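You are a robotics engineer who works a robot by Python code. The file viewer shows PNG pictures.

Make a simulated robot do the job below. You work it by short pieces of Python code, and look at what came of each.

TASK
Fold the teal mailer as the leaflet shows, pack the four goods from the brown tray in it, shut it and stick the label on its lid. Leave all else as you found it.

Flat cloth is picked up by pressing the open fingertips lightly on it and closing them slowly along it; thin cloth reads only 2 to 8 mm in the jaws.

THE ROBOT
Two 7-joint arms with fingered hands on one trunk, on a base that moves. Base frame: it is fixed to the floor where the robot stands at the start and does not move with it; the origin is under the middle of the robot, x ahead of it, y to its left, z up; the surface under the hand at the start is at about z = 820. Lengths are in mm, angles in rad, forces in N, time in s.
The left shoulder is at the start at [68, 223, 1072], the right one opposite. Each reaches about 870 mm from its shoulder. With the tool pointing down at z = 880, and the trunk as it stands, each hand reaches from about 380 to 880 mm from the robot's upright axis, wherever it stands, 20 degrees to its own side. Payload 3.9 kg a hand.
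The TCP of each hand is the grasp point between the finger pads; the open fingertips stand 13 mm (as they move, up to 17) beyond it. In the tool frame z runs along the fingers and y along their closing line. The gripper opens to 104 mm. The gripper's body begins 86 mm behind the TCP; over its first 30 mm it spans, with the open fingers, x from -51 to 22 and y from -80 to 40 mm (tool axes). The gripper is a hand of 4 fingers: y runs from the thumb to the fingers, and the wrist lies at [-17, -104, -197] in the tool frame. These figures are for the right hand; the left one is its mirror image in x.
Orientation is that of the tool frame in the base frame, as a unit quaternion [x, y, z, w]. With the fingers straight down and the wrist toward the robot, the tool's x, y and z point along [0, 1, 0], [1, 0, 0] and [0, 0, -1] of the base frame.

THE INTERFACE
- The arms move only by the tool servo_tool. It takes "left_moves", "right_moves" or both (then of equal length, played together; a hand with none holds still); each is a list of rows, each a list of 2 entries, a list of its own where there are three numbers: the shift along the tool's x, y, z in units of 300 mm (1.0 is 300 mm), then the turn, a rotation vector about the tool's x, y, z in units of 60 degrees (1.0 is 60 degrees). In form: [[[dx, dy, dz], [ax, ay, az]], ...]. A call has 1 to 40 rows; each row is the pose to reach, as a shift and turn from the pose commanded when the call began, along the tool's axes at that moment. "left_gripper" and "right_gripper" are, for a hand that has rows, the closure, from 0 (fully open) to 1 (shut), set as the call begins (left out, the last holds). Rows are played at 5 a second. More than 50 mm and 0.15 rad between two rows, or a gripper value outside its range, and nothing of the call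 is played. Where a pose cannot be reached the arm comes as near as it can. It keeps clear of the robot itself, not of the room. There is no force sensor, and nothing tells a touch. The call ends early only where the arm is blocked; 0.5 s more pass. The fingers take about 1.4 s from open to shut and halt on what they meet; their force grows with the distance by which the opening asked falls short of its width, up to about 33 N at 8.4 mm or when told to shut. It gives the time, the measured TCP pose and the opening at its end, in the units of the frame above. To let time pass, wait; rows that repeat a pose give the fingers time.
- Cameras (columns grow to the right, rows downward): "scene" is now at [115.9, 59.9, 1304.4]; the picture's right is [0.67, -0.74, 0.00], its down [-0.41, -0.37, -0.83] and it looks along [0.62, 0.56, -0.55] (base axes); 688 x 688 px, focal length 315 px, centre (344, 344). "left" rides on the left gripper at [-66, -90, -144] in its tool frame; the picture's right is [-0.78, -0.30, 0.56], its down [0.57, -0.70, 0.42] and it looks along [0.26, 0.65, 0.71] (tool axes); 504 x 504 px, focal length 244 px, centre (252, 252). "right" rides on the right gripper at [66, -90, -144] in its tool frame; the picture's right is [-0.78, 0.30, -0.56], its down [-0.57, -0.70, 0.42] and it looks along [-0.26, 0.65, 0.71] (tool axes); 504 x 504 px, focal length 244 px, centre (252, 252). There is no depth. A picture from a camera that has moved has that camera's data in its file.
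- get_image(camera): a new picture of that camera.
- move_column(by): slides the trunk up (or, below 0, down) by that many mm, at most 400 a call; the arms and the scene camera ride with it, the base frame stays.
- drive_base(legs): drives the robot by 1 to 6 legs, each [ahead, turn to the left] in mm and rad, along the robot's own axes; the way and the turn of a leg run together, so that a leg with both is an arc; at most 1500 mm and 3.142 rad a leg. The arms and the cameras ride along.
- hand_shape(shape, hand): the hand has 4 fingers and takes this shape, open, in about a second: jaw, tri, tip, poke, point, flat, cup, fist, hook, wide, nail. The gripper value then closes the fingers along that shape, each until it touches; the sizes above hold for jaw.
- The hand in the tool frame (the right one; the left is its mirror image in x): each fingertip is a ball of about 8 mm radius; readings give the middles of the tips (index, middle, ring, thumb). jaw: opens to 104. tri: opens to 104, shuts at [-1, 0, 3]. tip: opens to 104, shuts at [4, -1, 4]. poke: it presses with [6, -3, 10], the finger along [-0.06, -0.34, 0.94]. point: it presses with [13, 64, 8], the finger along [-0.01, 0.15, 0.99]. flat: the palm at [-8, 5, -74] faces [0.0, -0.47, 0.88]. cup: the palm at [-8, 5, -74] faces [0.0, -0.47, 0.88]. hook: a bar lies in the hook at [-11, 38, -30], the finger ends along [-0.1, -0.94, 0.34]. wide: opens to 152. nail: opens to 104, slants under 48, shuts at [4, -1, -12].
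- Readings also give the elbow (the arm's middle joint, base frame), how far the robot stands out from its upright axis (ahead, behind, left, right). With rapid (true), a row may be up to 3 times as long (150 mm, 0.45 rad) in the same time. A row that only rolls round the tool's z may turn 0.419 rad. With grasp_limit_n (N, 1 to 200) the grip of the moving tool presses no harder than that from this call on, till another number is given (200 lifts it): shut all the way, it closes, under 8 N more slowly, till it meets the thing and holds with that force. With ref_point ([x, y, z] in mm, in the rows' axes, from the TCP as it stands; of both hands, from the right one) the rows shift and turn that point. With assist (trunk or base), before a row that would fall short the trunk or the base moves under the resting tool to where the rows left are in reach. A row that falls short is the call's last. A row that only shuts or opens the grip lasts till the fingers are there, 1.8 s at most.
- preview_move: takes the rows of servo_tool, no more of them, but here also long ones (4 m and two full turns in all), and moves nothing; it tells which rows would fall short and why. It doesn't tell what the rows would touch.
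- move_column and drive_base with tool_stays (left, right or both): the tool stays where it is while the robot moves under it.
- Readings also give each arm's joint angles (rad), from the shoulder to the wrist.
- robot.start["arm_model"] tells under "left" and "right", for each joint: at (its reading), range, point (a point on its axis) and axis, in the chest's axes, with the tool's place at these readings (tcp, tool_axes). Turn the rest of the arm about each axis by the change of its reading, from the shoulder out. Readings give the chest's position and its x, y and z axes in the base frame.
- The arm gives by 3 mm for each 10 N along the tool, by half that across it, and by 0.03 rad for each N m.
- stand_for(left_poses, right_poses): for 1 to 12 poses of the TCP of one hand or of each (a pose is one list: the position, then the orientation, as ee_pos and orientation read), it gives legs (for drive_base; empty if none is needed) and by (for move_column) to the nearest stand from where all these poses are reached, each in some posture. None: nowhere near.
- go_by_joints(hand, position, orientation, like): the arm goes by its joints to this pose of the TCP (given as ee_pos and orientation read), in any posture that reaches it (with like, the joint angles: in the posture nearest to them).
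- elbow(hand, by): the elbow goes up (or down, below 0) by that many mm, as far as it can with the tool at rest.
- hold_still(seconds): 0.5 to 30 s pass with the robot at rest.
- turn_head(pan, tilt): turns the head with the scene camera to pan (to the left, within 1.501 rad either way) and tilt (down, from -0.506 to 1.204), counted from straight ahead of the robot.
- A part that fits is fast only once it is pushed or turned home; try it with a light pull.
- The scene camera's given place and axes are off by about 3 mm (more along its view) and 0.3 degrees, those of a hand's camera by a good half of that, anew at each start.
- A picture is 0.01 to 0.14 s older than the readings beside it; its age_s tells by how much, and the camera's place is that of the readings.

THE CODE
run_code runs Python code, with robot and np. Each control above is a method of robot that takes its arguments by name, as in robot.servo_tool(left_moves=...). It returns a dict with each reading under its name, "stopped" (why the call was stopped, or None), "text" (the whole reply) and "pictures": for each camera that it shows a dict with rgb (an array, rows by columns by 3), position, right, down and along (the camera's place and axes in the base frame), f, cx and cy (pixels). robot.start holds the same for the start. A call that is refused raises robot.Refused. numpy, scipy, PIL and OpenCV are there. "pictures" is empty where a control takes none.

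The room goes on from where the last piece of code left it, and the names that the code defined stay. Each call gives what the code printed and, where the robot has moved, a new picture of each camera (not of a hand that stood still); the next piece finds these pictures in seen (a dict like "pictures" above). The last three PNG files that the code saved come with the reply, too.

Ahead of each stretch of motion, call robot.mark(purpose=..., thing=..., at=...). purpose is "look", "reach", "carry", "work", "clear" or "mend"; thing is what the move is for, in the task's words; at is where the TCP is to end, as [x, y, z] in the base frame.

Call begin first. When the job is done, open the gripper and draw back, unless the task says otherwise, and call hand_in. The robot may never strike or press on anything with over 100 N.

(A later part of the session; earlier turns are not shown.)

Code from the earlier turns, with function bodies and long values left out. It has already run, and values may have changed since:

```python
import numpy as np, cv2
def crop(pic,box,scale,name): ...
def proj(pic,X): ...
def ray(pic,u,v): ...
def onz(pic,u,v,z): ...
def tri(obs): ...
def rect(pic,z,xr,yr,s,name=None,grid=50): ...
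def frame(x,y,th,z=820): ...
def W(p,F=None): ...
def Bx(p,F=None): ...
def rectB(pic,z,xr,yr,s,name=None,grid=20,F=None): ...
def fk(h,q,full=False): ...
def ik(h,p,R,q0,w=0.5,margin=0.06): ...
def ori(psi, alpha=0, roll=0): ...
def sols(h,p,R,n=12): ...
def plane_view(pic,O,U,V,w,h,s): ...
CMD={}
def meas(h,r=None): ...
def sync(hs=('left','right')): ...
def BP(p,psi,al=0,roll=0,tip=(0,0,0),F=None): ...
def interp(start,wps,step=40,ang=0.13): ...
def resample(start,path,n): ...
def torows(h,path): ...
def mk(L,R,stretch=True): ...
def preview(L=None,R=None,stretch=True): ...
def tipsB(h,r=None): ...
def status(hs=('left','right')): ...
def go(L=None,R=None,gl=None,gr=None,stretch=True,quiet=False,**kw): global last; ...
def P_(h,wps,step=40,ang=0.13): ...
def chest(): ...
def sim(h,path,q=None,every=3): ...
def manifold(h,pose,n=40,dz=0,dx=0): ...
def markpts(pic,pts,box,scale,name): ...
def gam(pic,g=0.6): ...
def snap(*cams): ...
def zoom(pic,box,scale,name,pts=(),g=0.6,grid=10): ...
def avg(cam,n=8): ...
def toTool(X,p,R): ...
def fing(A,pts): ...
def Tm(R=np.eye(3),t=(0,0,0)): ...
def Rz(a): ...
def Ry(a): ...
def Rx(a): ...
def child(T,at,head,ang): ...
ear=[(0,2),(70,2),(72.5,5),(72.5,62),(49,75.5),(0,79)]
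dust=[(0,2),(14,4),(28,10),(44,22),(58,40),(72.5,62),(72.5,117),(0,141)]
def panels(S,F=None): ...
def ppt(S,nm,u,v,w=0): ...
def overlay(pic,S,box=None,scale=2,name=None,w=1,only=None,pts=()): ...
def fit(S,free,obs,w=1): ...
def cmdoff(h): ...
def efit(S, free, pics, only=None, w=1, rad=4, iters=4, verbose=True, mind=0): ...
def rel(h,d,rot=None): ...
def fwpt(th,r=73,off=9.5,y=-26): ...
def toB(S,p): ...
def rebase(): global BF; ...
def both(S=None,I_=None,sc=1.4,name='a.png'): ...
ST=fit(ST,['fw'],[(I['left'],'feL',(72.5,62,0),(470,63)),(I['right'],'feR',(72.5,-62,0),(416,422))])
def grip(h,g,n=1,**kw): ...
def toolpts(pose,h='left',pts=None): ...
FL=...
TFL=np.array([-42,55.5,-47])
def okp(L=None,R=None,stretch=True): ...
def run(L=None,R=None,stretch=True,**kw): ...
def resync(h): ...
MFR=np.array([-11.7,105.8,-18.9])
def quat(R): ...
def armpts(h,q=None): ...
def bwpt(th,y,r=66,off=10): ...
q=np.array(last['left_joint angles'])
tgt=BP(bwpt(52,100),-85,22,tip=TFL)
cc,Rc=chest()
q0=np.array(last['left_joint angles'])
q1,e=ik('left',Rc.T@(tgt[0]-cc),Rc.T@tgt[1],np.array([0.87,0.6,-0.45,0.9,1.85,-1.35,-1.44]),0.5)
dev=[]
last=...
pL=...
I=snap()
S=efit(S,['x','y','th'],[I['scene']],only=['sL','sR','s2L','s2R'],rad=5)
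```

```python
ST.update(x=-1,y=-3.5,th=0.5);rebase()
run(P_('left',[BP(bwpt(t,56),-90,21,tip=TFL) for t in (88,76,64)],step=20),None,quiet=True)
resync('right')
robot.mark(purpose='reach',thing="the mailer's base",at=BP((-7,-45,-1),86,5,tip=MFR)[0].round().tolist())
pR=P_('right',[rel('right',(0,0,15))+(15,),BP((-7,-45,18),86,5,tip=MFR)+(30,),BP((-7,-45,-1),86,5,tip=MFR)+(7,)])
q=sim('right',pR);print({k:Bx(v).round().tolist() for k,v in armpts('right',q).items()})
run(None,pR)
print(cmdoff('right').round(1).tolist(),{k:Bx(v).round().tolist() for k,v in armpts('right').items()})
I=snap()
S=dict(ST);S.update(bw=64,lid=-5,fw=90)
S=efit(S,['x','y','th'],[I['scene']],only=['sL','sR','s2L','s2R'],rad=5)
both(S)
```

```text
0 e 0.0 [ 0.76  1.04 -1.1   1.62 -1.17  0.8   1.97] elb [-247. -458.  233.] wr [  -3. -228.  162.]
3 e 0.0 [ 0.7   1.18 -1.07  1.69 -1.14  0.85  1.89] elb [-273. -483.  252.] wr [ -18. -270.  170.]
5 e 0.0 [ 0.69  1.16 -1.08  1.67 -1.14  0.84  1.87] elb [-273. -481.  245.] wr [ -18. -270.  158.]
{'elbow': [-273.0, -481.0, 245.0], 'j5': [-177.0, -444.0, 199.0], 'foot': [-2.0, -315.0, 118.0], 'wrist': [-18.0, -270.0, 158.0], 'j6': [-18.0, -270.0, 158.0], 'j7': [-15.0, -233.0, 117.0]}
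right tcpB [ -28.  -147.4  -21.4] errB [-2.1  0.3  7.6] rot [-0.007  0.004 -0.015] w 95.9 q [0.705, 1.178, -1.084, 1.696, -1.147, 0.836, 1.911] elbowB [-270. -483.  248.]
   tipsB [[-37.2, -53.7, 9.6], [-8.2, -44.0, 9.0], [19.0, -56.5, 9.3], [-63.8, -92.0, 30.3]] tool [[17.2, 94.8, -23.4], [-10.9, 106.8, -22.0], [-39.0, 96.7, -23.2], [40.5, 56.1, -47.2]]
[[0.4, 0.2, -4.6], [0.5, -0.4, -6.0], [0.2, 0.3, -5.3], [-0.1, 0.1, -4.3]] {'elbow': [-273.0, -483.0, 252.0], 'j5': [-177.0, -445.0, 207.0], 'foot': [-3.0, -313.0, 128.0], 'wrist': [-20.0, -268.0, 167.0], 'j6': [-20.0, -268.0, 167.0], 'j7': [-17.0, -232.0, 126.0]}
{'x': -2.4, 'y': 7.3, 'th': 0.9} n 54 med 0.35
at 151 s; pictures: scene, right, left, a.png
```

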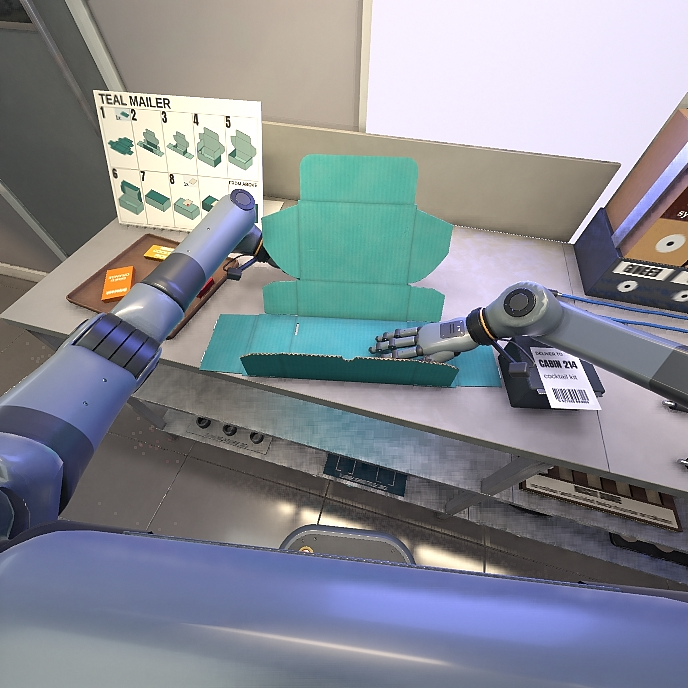

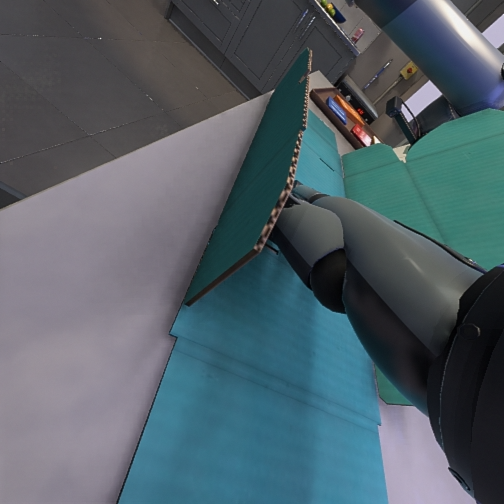

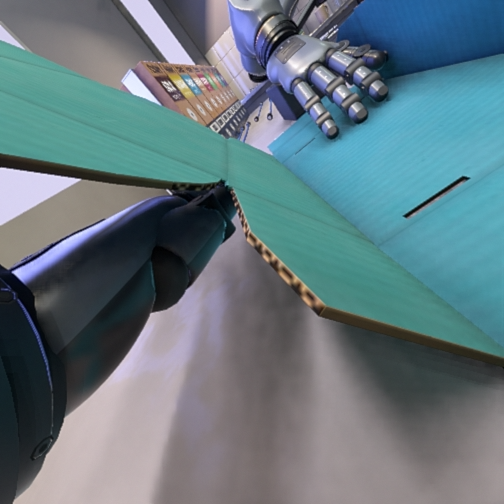

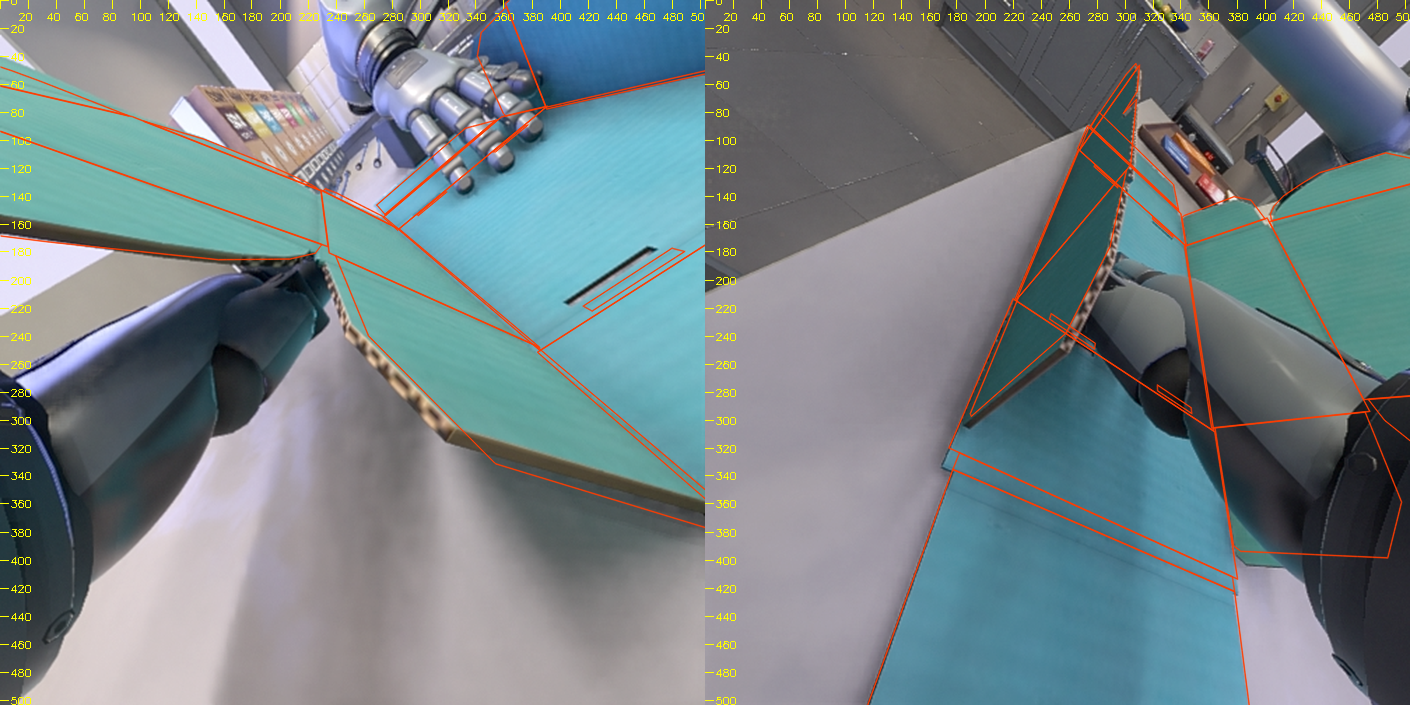

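```python
pL=P_('left',[BP(np.array(bwpt(t,50))+[-1.5,0,0],ps,al,tip=TFL) for t,ps,al in ((76,-90,21),(88,-91,21),(100,-92,20),(110,-93,19),(120,-94,18),(129,-94,17),(136,-94,16))],step=20)
print(toolpts(pL[-1],'left',FL))
robot.mark(purpose='work',thing="the mailer's back wall",at=pL[-1][0].round().tolist())
run(pL,None)
I=snap()
S=dict(ST);S.update(x=-2,th=0.7,bw=136,lid=0,fw=90)
overlay(I['scene'],S,(170,200,540,480),3.3,'c.png');both(S)
status(['right'])
```

```text
{'cam': [23.0, 218.0, 107.0], 'wrist': [107.0, 240.0, 154.0], 'palm': [89.0, 102.0, 66.0], 'th': [33.0, 51.0, 54.0], 'ix': [57.0, 4.0, 43.0], 'mid': [85.0, -10.0, 41.0], 'ring': [113.0, -2.0, 44.0]}
left tcpB [82.2 86.5 -4.5] errB [ 2.5 -0.9  1.9] rot [-0.001  0.005  0.002] w 0.0 q [0.627, 0.705, -0.503, 1.48, 1.744, -1.323, -1.159] elbowB [-224.  356.  165.]
   tipsB [[60.5, 2.5, 45.4], [87.7, -10.5, 42.9], [115.6, -2.6, 45.4], [41.4, 48.5, 56.5]] tool [[-16.3, 95.7, -24.2], [11.7, 105.8, -18.9], [39.0, 97.2, -24.1], [-38.5, 55.9, -47.2]]
right tcpB [ -27.7 -146.3  -21.5] errB [-1.8  1.4  7.5] rot [-0.005  0.001 -0.005] w 95.9 q [0.707, 1.176, -1.084, 1.698, -1.145, 0.84, 1.906] elbowB [-273. -484.  246.]
   tipsB [[-37.4, -52.8, 11.1], [-9.1, -42.0, 8.5], [18.2, -54.6, 9.5], [-64.1, -91.4, 30.2]] tool [[16.7, 94.9, -24.9], [-10.7, 107.5, -21.3], [-38.9, 97.1, -23.2], [40.5, 56.1, -47.2]]
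at 153 s; pictures: scene, left, c.png, a.png
```

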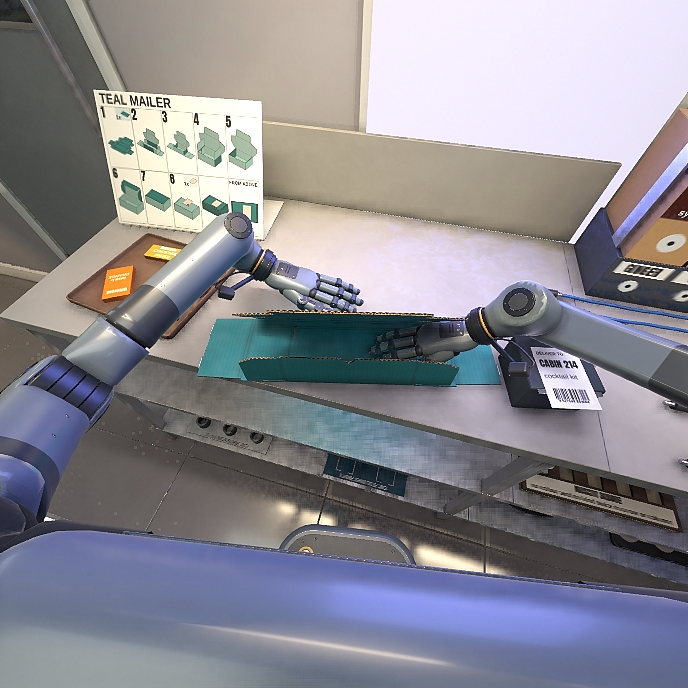

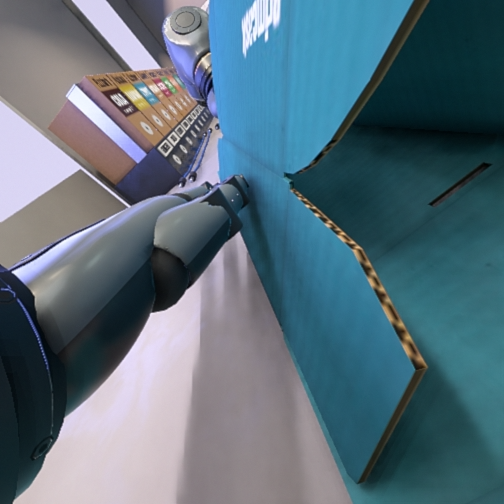

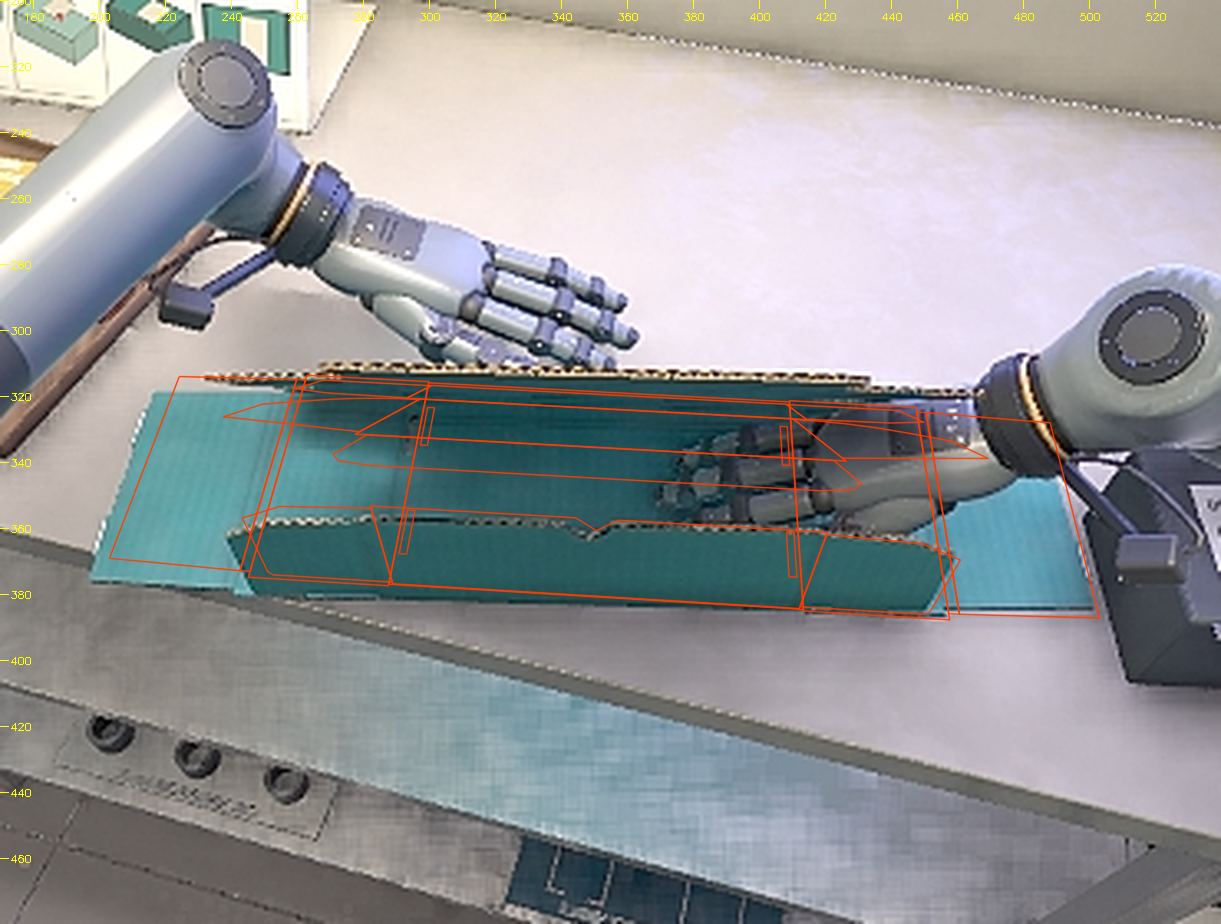

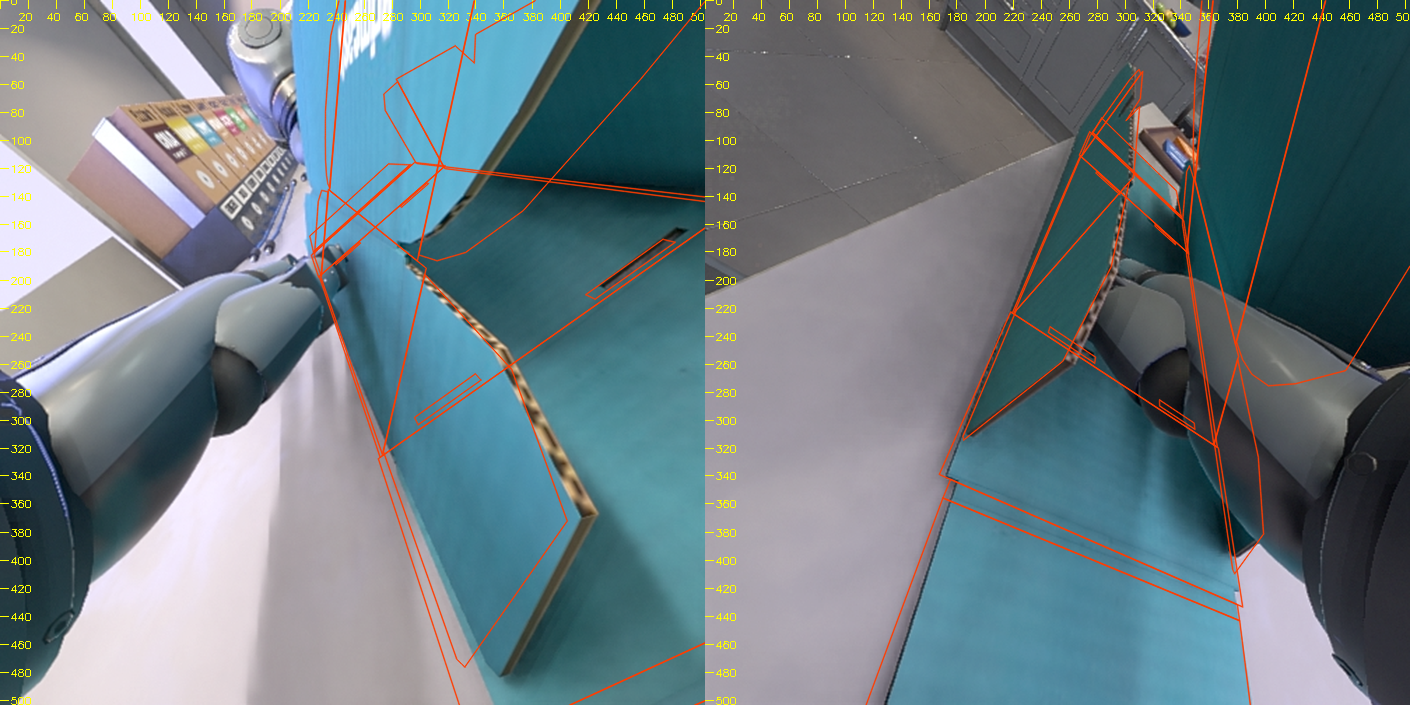

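```python
Lc,Sc,Rc_=I['left'],I['scene'],I['right']
S=dict(ST);S.update(x=-5,y=2,th=3,bw=125,lid=0,fw=90)
obs=[(Lc,'beL',(72.5,-62,-1),(413,369)),(Lc,'beL',(72.5,-5,-1),(356,481)),(Lc,'bw',(81,117.5,-1),(286,177)),(Lc,'base',(-56,112.5),(484,163)),(Lc,'base',(-25,112.5),(429,203)),(Rc_,'sR',(82.5,-78),(173,344)),(Rc_,'feR',(72.5,-62,-1),(258,256)),(Rc_,'feR',(72.5,-5,-1),(186,313))]
S=fit(S,['x','y','th','bw','fw','beL'],obs)
both(S)
print(efit(S,['x','y','th'],[Sc],only=['sL','sR','s2L','s2R'],rad=6)['x'])
```

```text
{'x': np.float64(-5.0), 'y': np.float64(1.8), 'th': np.float64(2.4), 'bw': np.float64(127.5), 'fw': np.float64(89.8), 'beL': np.float64(1.3)} res [-0.5, 0.4, 0.8, -0.3, 1.3, 5.8, 1.3, -0.8, 1.4, 0.1, -0.4, -2.0, -1.9, 3.3, -0.8, 2.2]
{'x': -7.0, 'y': 9.6, 'th': 2.8} n 60 med 0.48
-6.996293567926598
at 153 s; pictures: a.png
```

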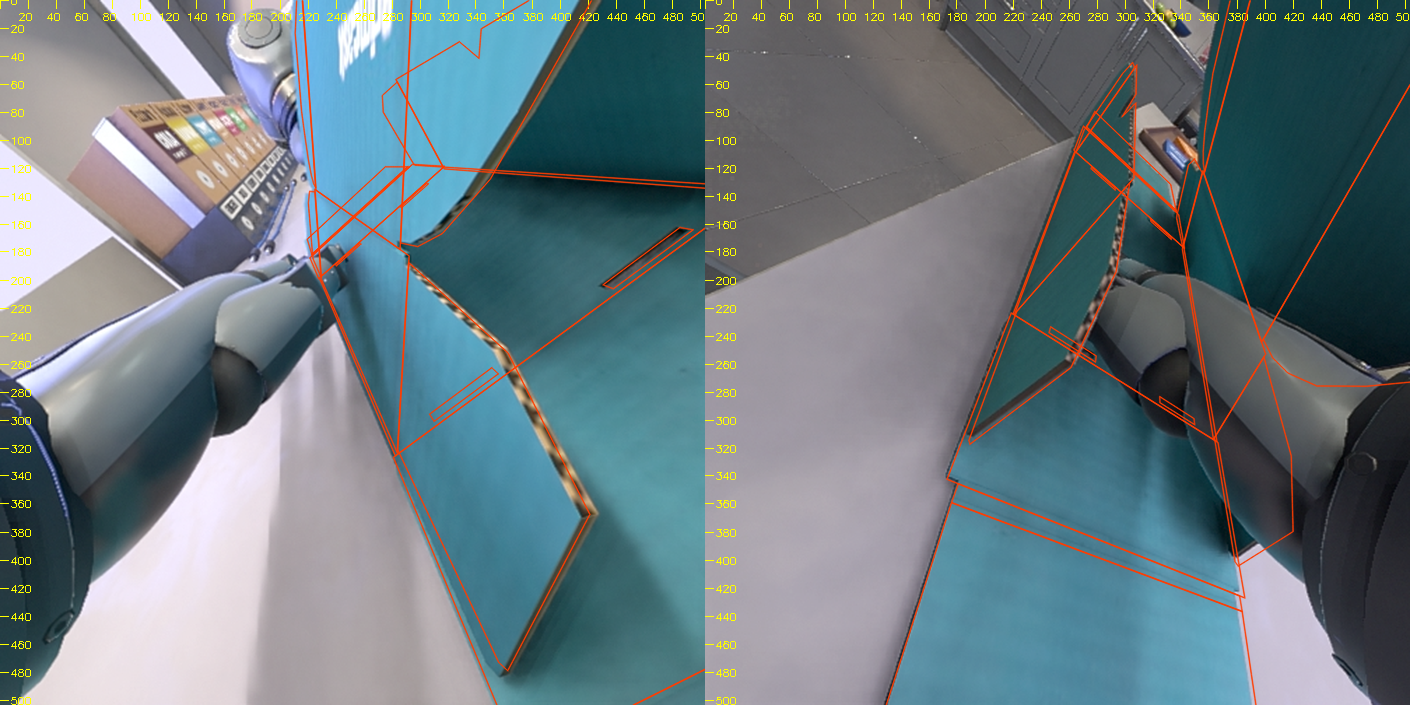

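```python
def snap(*cams):
    out={}
    for c in cams or ('scene','left','right'):
        p=dict(robot.get_image(camera=c)['pictures'][c])
        if c=='scene': p['position']=p['position']+p['right']*6.5+np.array([1.5,0,0])
        out[c]=p
    return out
ST.update(x=-5,y=1.8,th=2.4,bw=127.5,fw=90);rebase()
run(P_('left',[rel('left',(-6.5,0,-10))],step=6),None)
I=snap()
S=dict(ST);S.update(bw=136,lid=0);both(S);overlay(I['scene'],S,(170,200,540,480),3.3,'c.png')
```

```text
left tcpB [ 82.   80.9 -10.2] errB [ 0.3 -1.   6.2] rot [-0.016  0.015  0.001] w 0.0 q [0.606, 0.705, -0.499, 1.489, 1.752, -1.318, -1.166] elbowB [-208.  364.  160.]
   tipsB [[57.2, -1.3, 41.1], [83.7, -15.5, 38.7], [112.0, -8.8, 40.8], [39.5, 44.8, 51.8]] tool [[-16.3, 95.7, -24.2], [11.7, 105.8, -18.9], [39.0, 97.2, -24.1], [-39.1, 56.8, -46.9]]
at 154 s; pictures: scene, left, a.png, c.png
```

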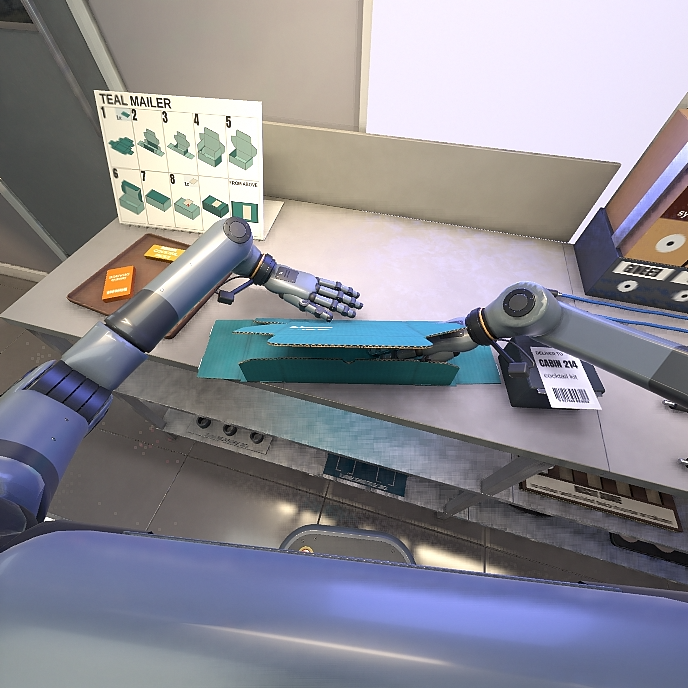

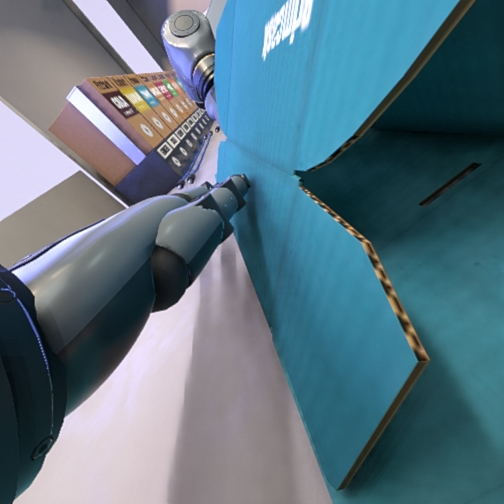

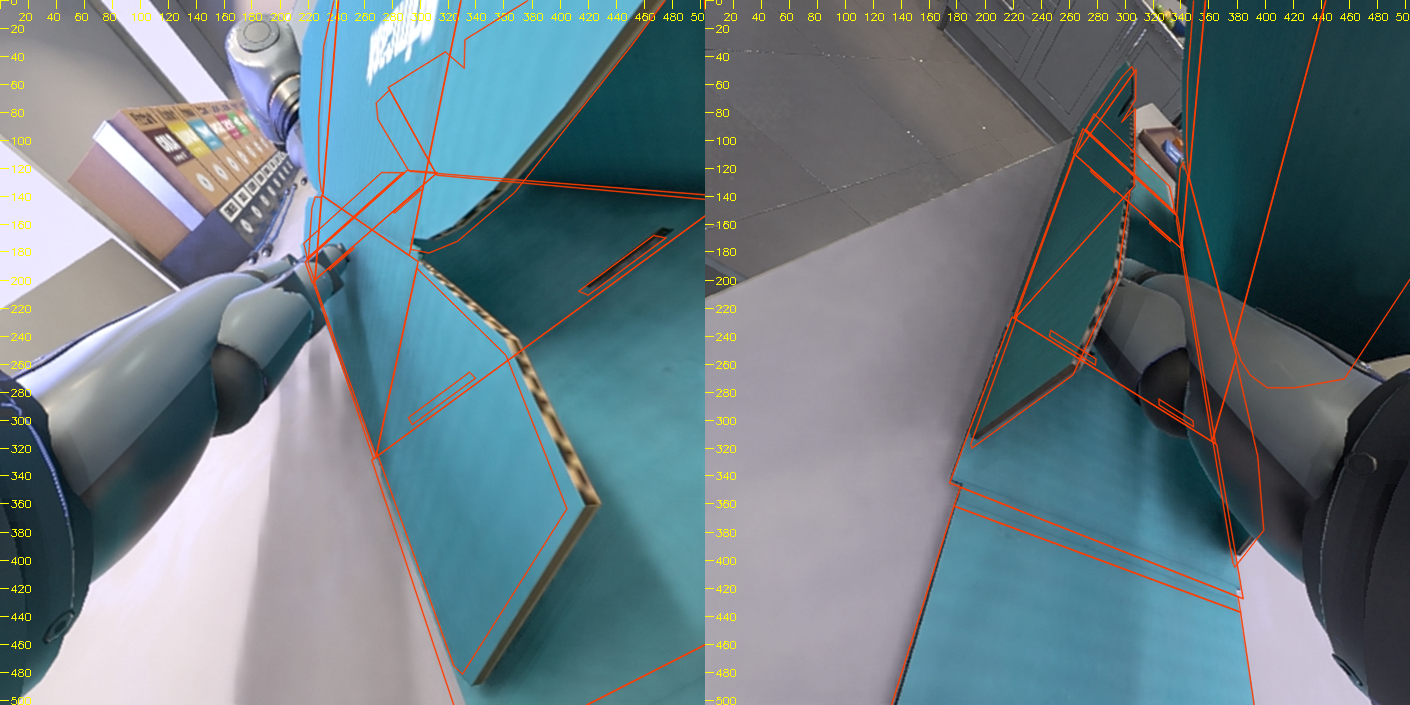

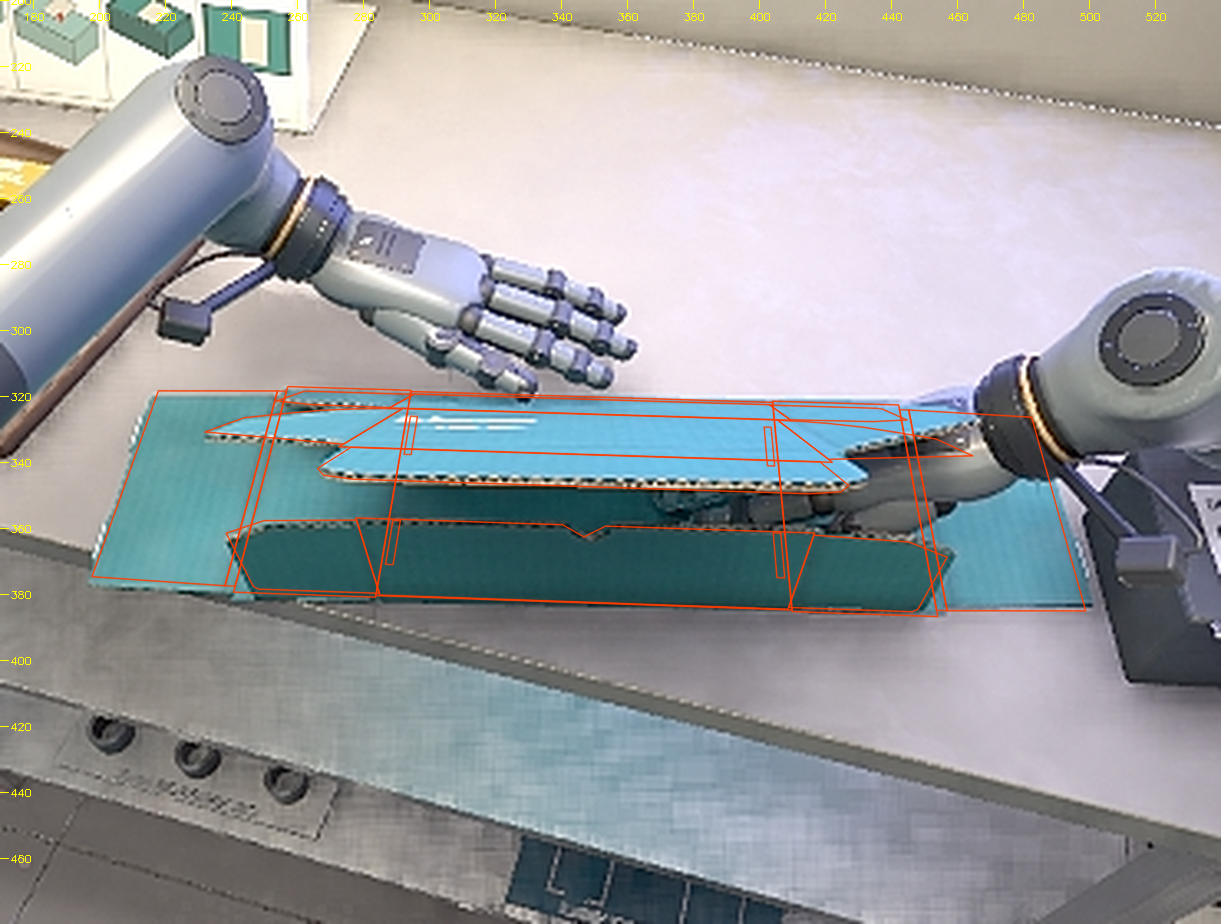

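```python
print(ST)
status()
```

```text
{'x': 0, 'y': 0, 'th': 0, 'fw': 90, 'bw': 127.5, 'feL': 0, 'feR': 0, 'beL': 0, 'beR': 0, 'lid': -7, 'tuck': 0, 'dL': 0, 'dR': 0, 'sL': 0, 'sR': 0, 's1L': 0, 's1R': 0, 's2L': 0, 's2R': 0, 'z': 0, 'rx': 0, 'ry': 0}
left tcpB [ 82.   80.9 -10.2] errB [ 0.3 -1.   6.2] rot [-0.016  0.015  0.001] w 0.0 q [0.606, 0.705, -0.499, 1.489, 1.752, -1.318, -1.166] elbowB [-208.  364.  160.]
   tipsB [[57.2, -1.3, 41.1], [83.7, -15.5, 38.7], [112.0, -8.8, 40.8], [39.5, 44.8, 51.8]] tool [[-16.3, 95.7, -24.2], [11.7, 105.8, -18.9], [39.0, 97.2, -24.1], [-39.1, 56.8, -46.9]]
right tcpB [ -31.2 -146.9  -20.9] errB [-4.   1.6  8.1] rot [-0.005 -0.    -0.007] w 95.9 q [0.703, 1.176, -1.082, 1.7, -1.145, 0.836, 1.904] elbowB [-289. -472.  248.]
   tipsB [[-36.8, -53.0, 11.7], [-8.1, -43.5, 9.1], [18.6, -59.1, 9.6], [-65.3, -90.4, 30.7]] tool [[16.7, 94.9, -24.9], [-10.7, 107.5, -21.3], [-39.0, 95.3, -22.7], [40.5, 56.1, -47.2]]
at 154 s; pictures: none, as the robot has not moved
```

```python
print(ear,dust)
I=snap()
S=dict(ST);S['bw']=134;S['lid']=0
overlay(I['scene'],S,(100,150,620,600),2.2,'s.png')
both(S)
```

```text
[(0, 2), (70, 2), (72.5, 5), (72.5, 62), (49, 75.5), (0, 79)] [(0, 2), (14, 4), (28, 10), (44, 22), (58, 40), (72.5, 62), (72.5, 117), (0, 141)]
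at 154 s; pictures: s.png, a.png
```

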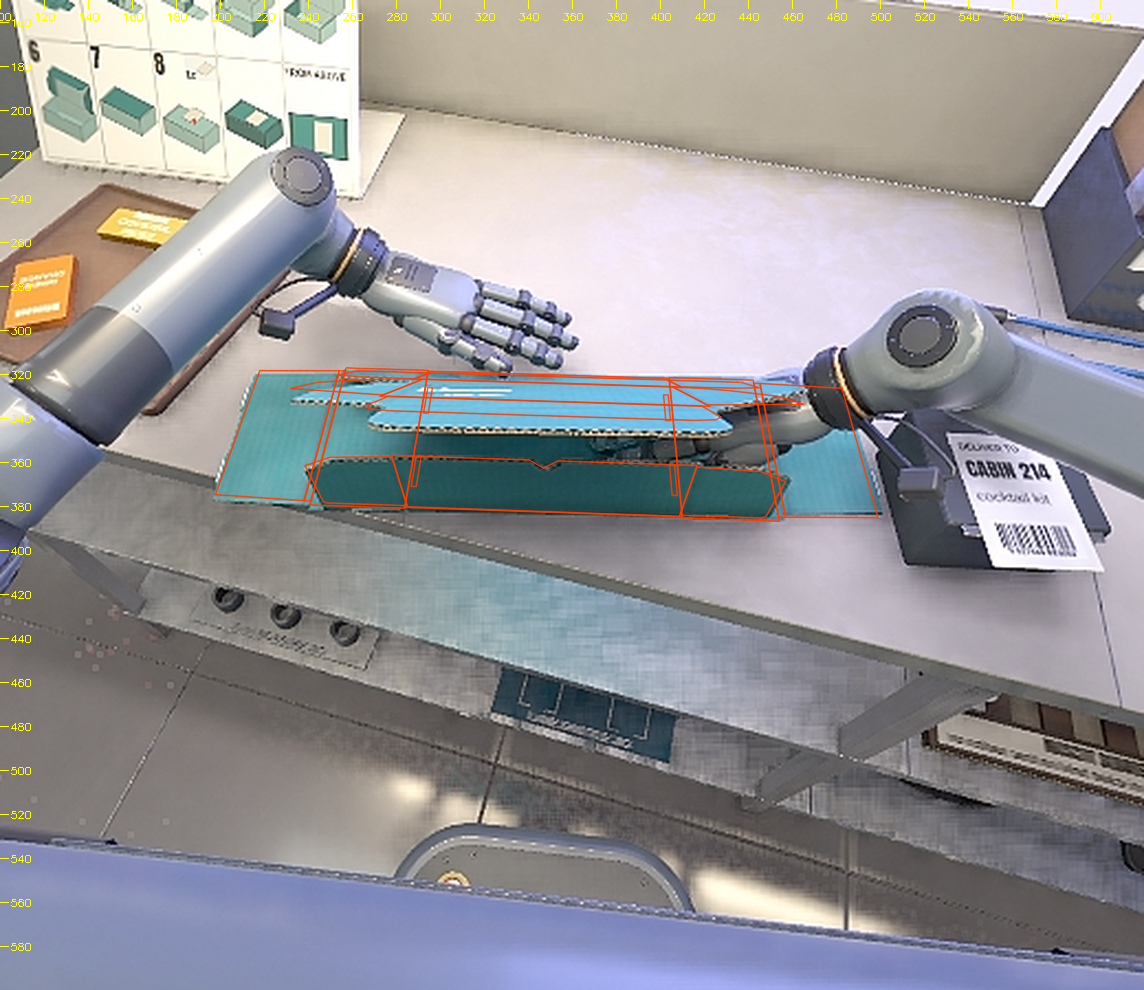

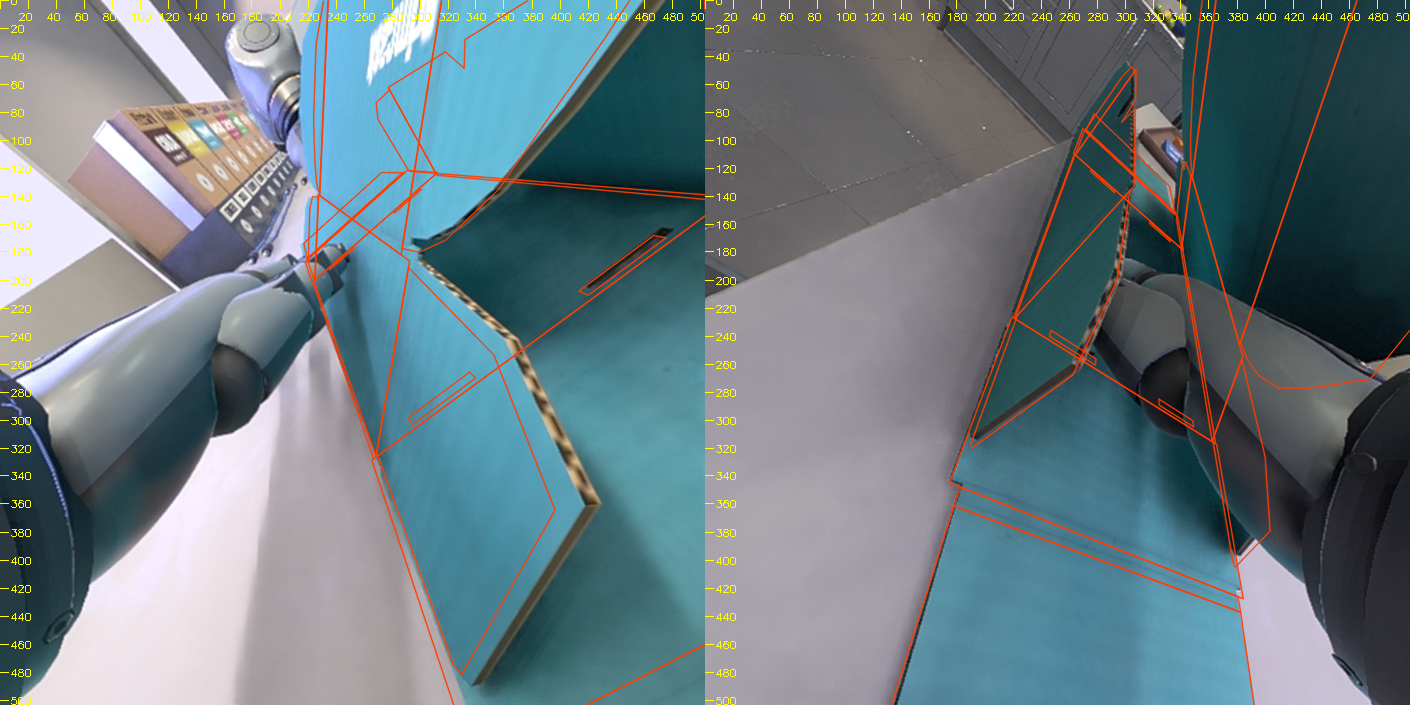

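```python
print(toolpts(CMD['left']))
Rl=CMD['left'][1]
def thumbpose(p): return (W(p)-Rl@np.array(TFL,float),Rl)
wps=[thumbpose(bwpt(t,46)) for t in (125,110,95,80)]
print([toolpts(w)['cam'] for w in wps])
robot.mark(purpose='clear',thing='back wall of the mailer',at=wps[-1][0].tolist())
run(P_('left',wps,16),None)
I=snap()
S=dict(ST);S['bw']=90;S['lid']=0
overlay(I['scene'],S,(150,150,560,420),2.6,'s.png')
both(S)
```

```text
{'cam': [30.0, 215.0, 97.0], 'wrist': [116.0, 233.0, 144.0], 'palm': [91.0, 97.0, 56.0]}
[[42.0, 214.0, 114.0], [59.0, 214.0, 120.0], [76.0, 214.0, 121.0], [93.0, 214.0, 117.0]]
left tcpB [143.8  82.    4.4] errB [-0.7  0.6  0.6] rot [ 0.    -0.002 -0.005] w 0.0 q [0.815, 0.597, -0.508, 1.157, 1.74, -1.4, -1.276] elbowB [-161.  323.  186.]
   tipsB [[117.6, -0.8, 54.0], [144.1, -15.2, 51.7], [172.4, -8.7, 54.4], [97.4, 46.6, 65.0]] tool [[-16.3, 95.7, -24.2], [11.7, 105.8, -18.9], [39.0, 97.2, -24.1], [-41.9, 55.7, -47.2]]
at 156 s; pictures: scene, left, s.png, a.png
```

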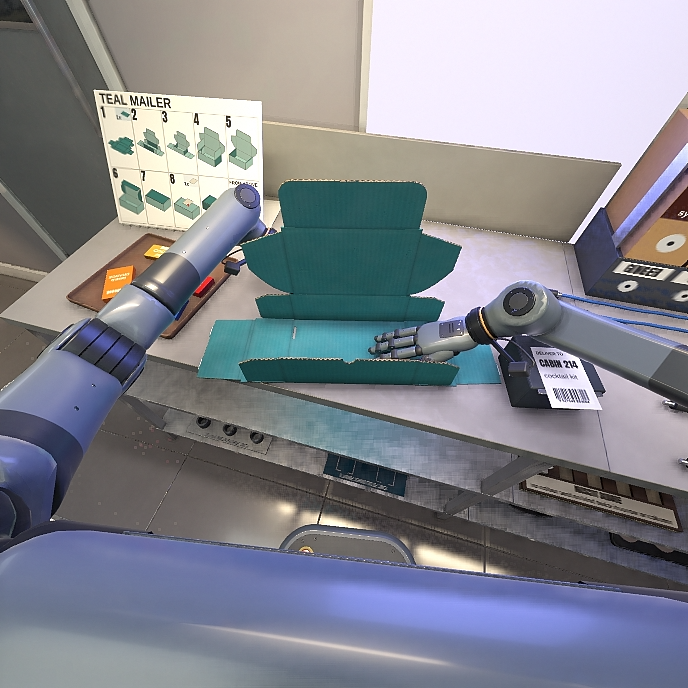

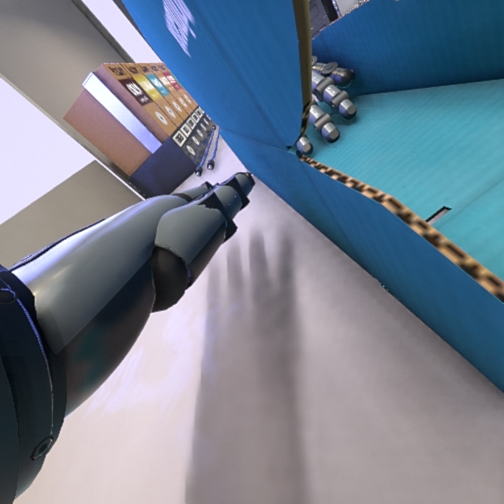

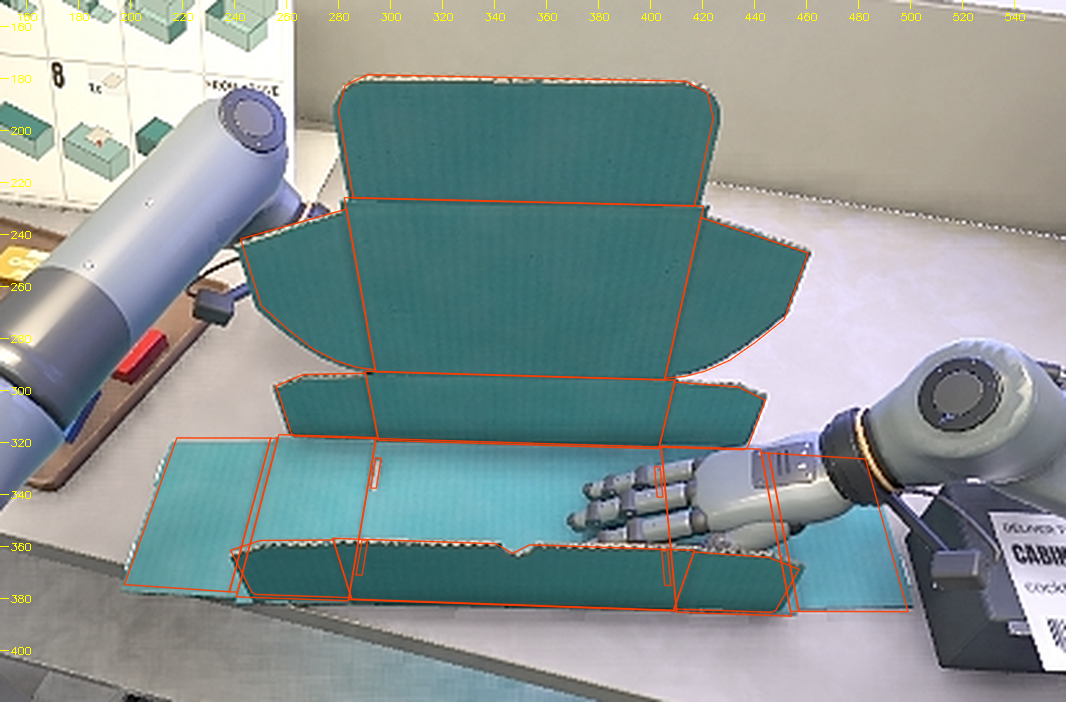

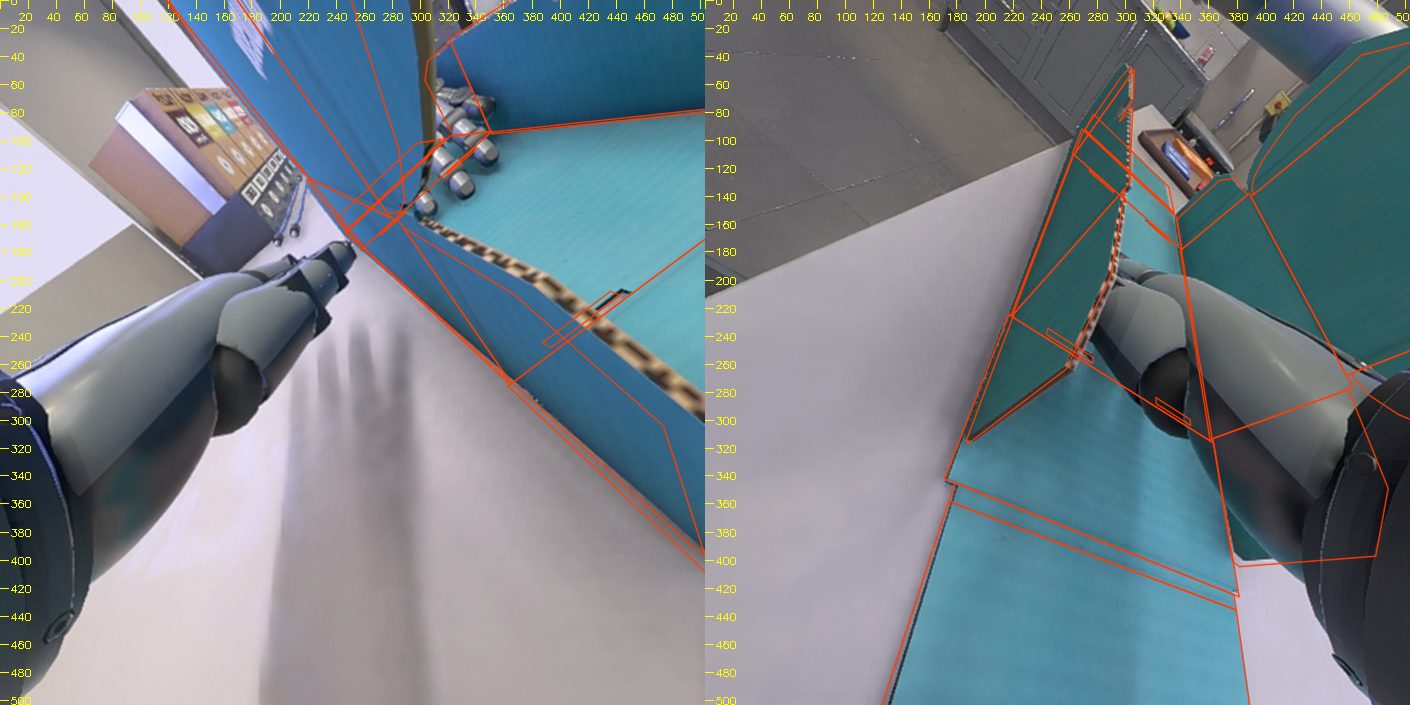

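```python
S=dict(ST);S.update(bw=90,lid=0,th=0.8)
S1=efit(S,['x','y','th','bw','lid'],[I['scene'],I['left'],I['right']],only=['sL','sR','s2L','s2R','dL','dR','tuck','bw','base'],rad=5)
S2=efit(S,['x','y','th','bw','lid'],[I['scene']],only=['sL','sR','s2L','s2R','dL','dR','tuck','bw','base'],rad=4)
overlay(I['scene'],S1,(180,300,330,410),7,'s.png')
both(S1)
rectB(I['scene'],820,(-160,200),(-420,420),1.5,'r.png')
```

```text
{'x': -1.2, 'y': 0.0, 'th': 0.8, 'bw': 89.2, 'lid': 2.2} n 306 med 0.53
{'x': -1.5, 'y': -0.7, 'th': 1.0, 'bw': 88.7, 'lid': 2.9} n 135 med 0.34
at 156 s; pictures: s.png, a.png, r.png
```

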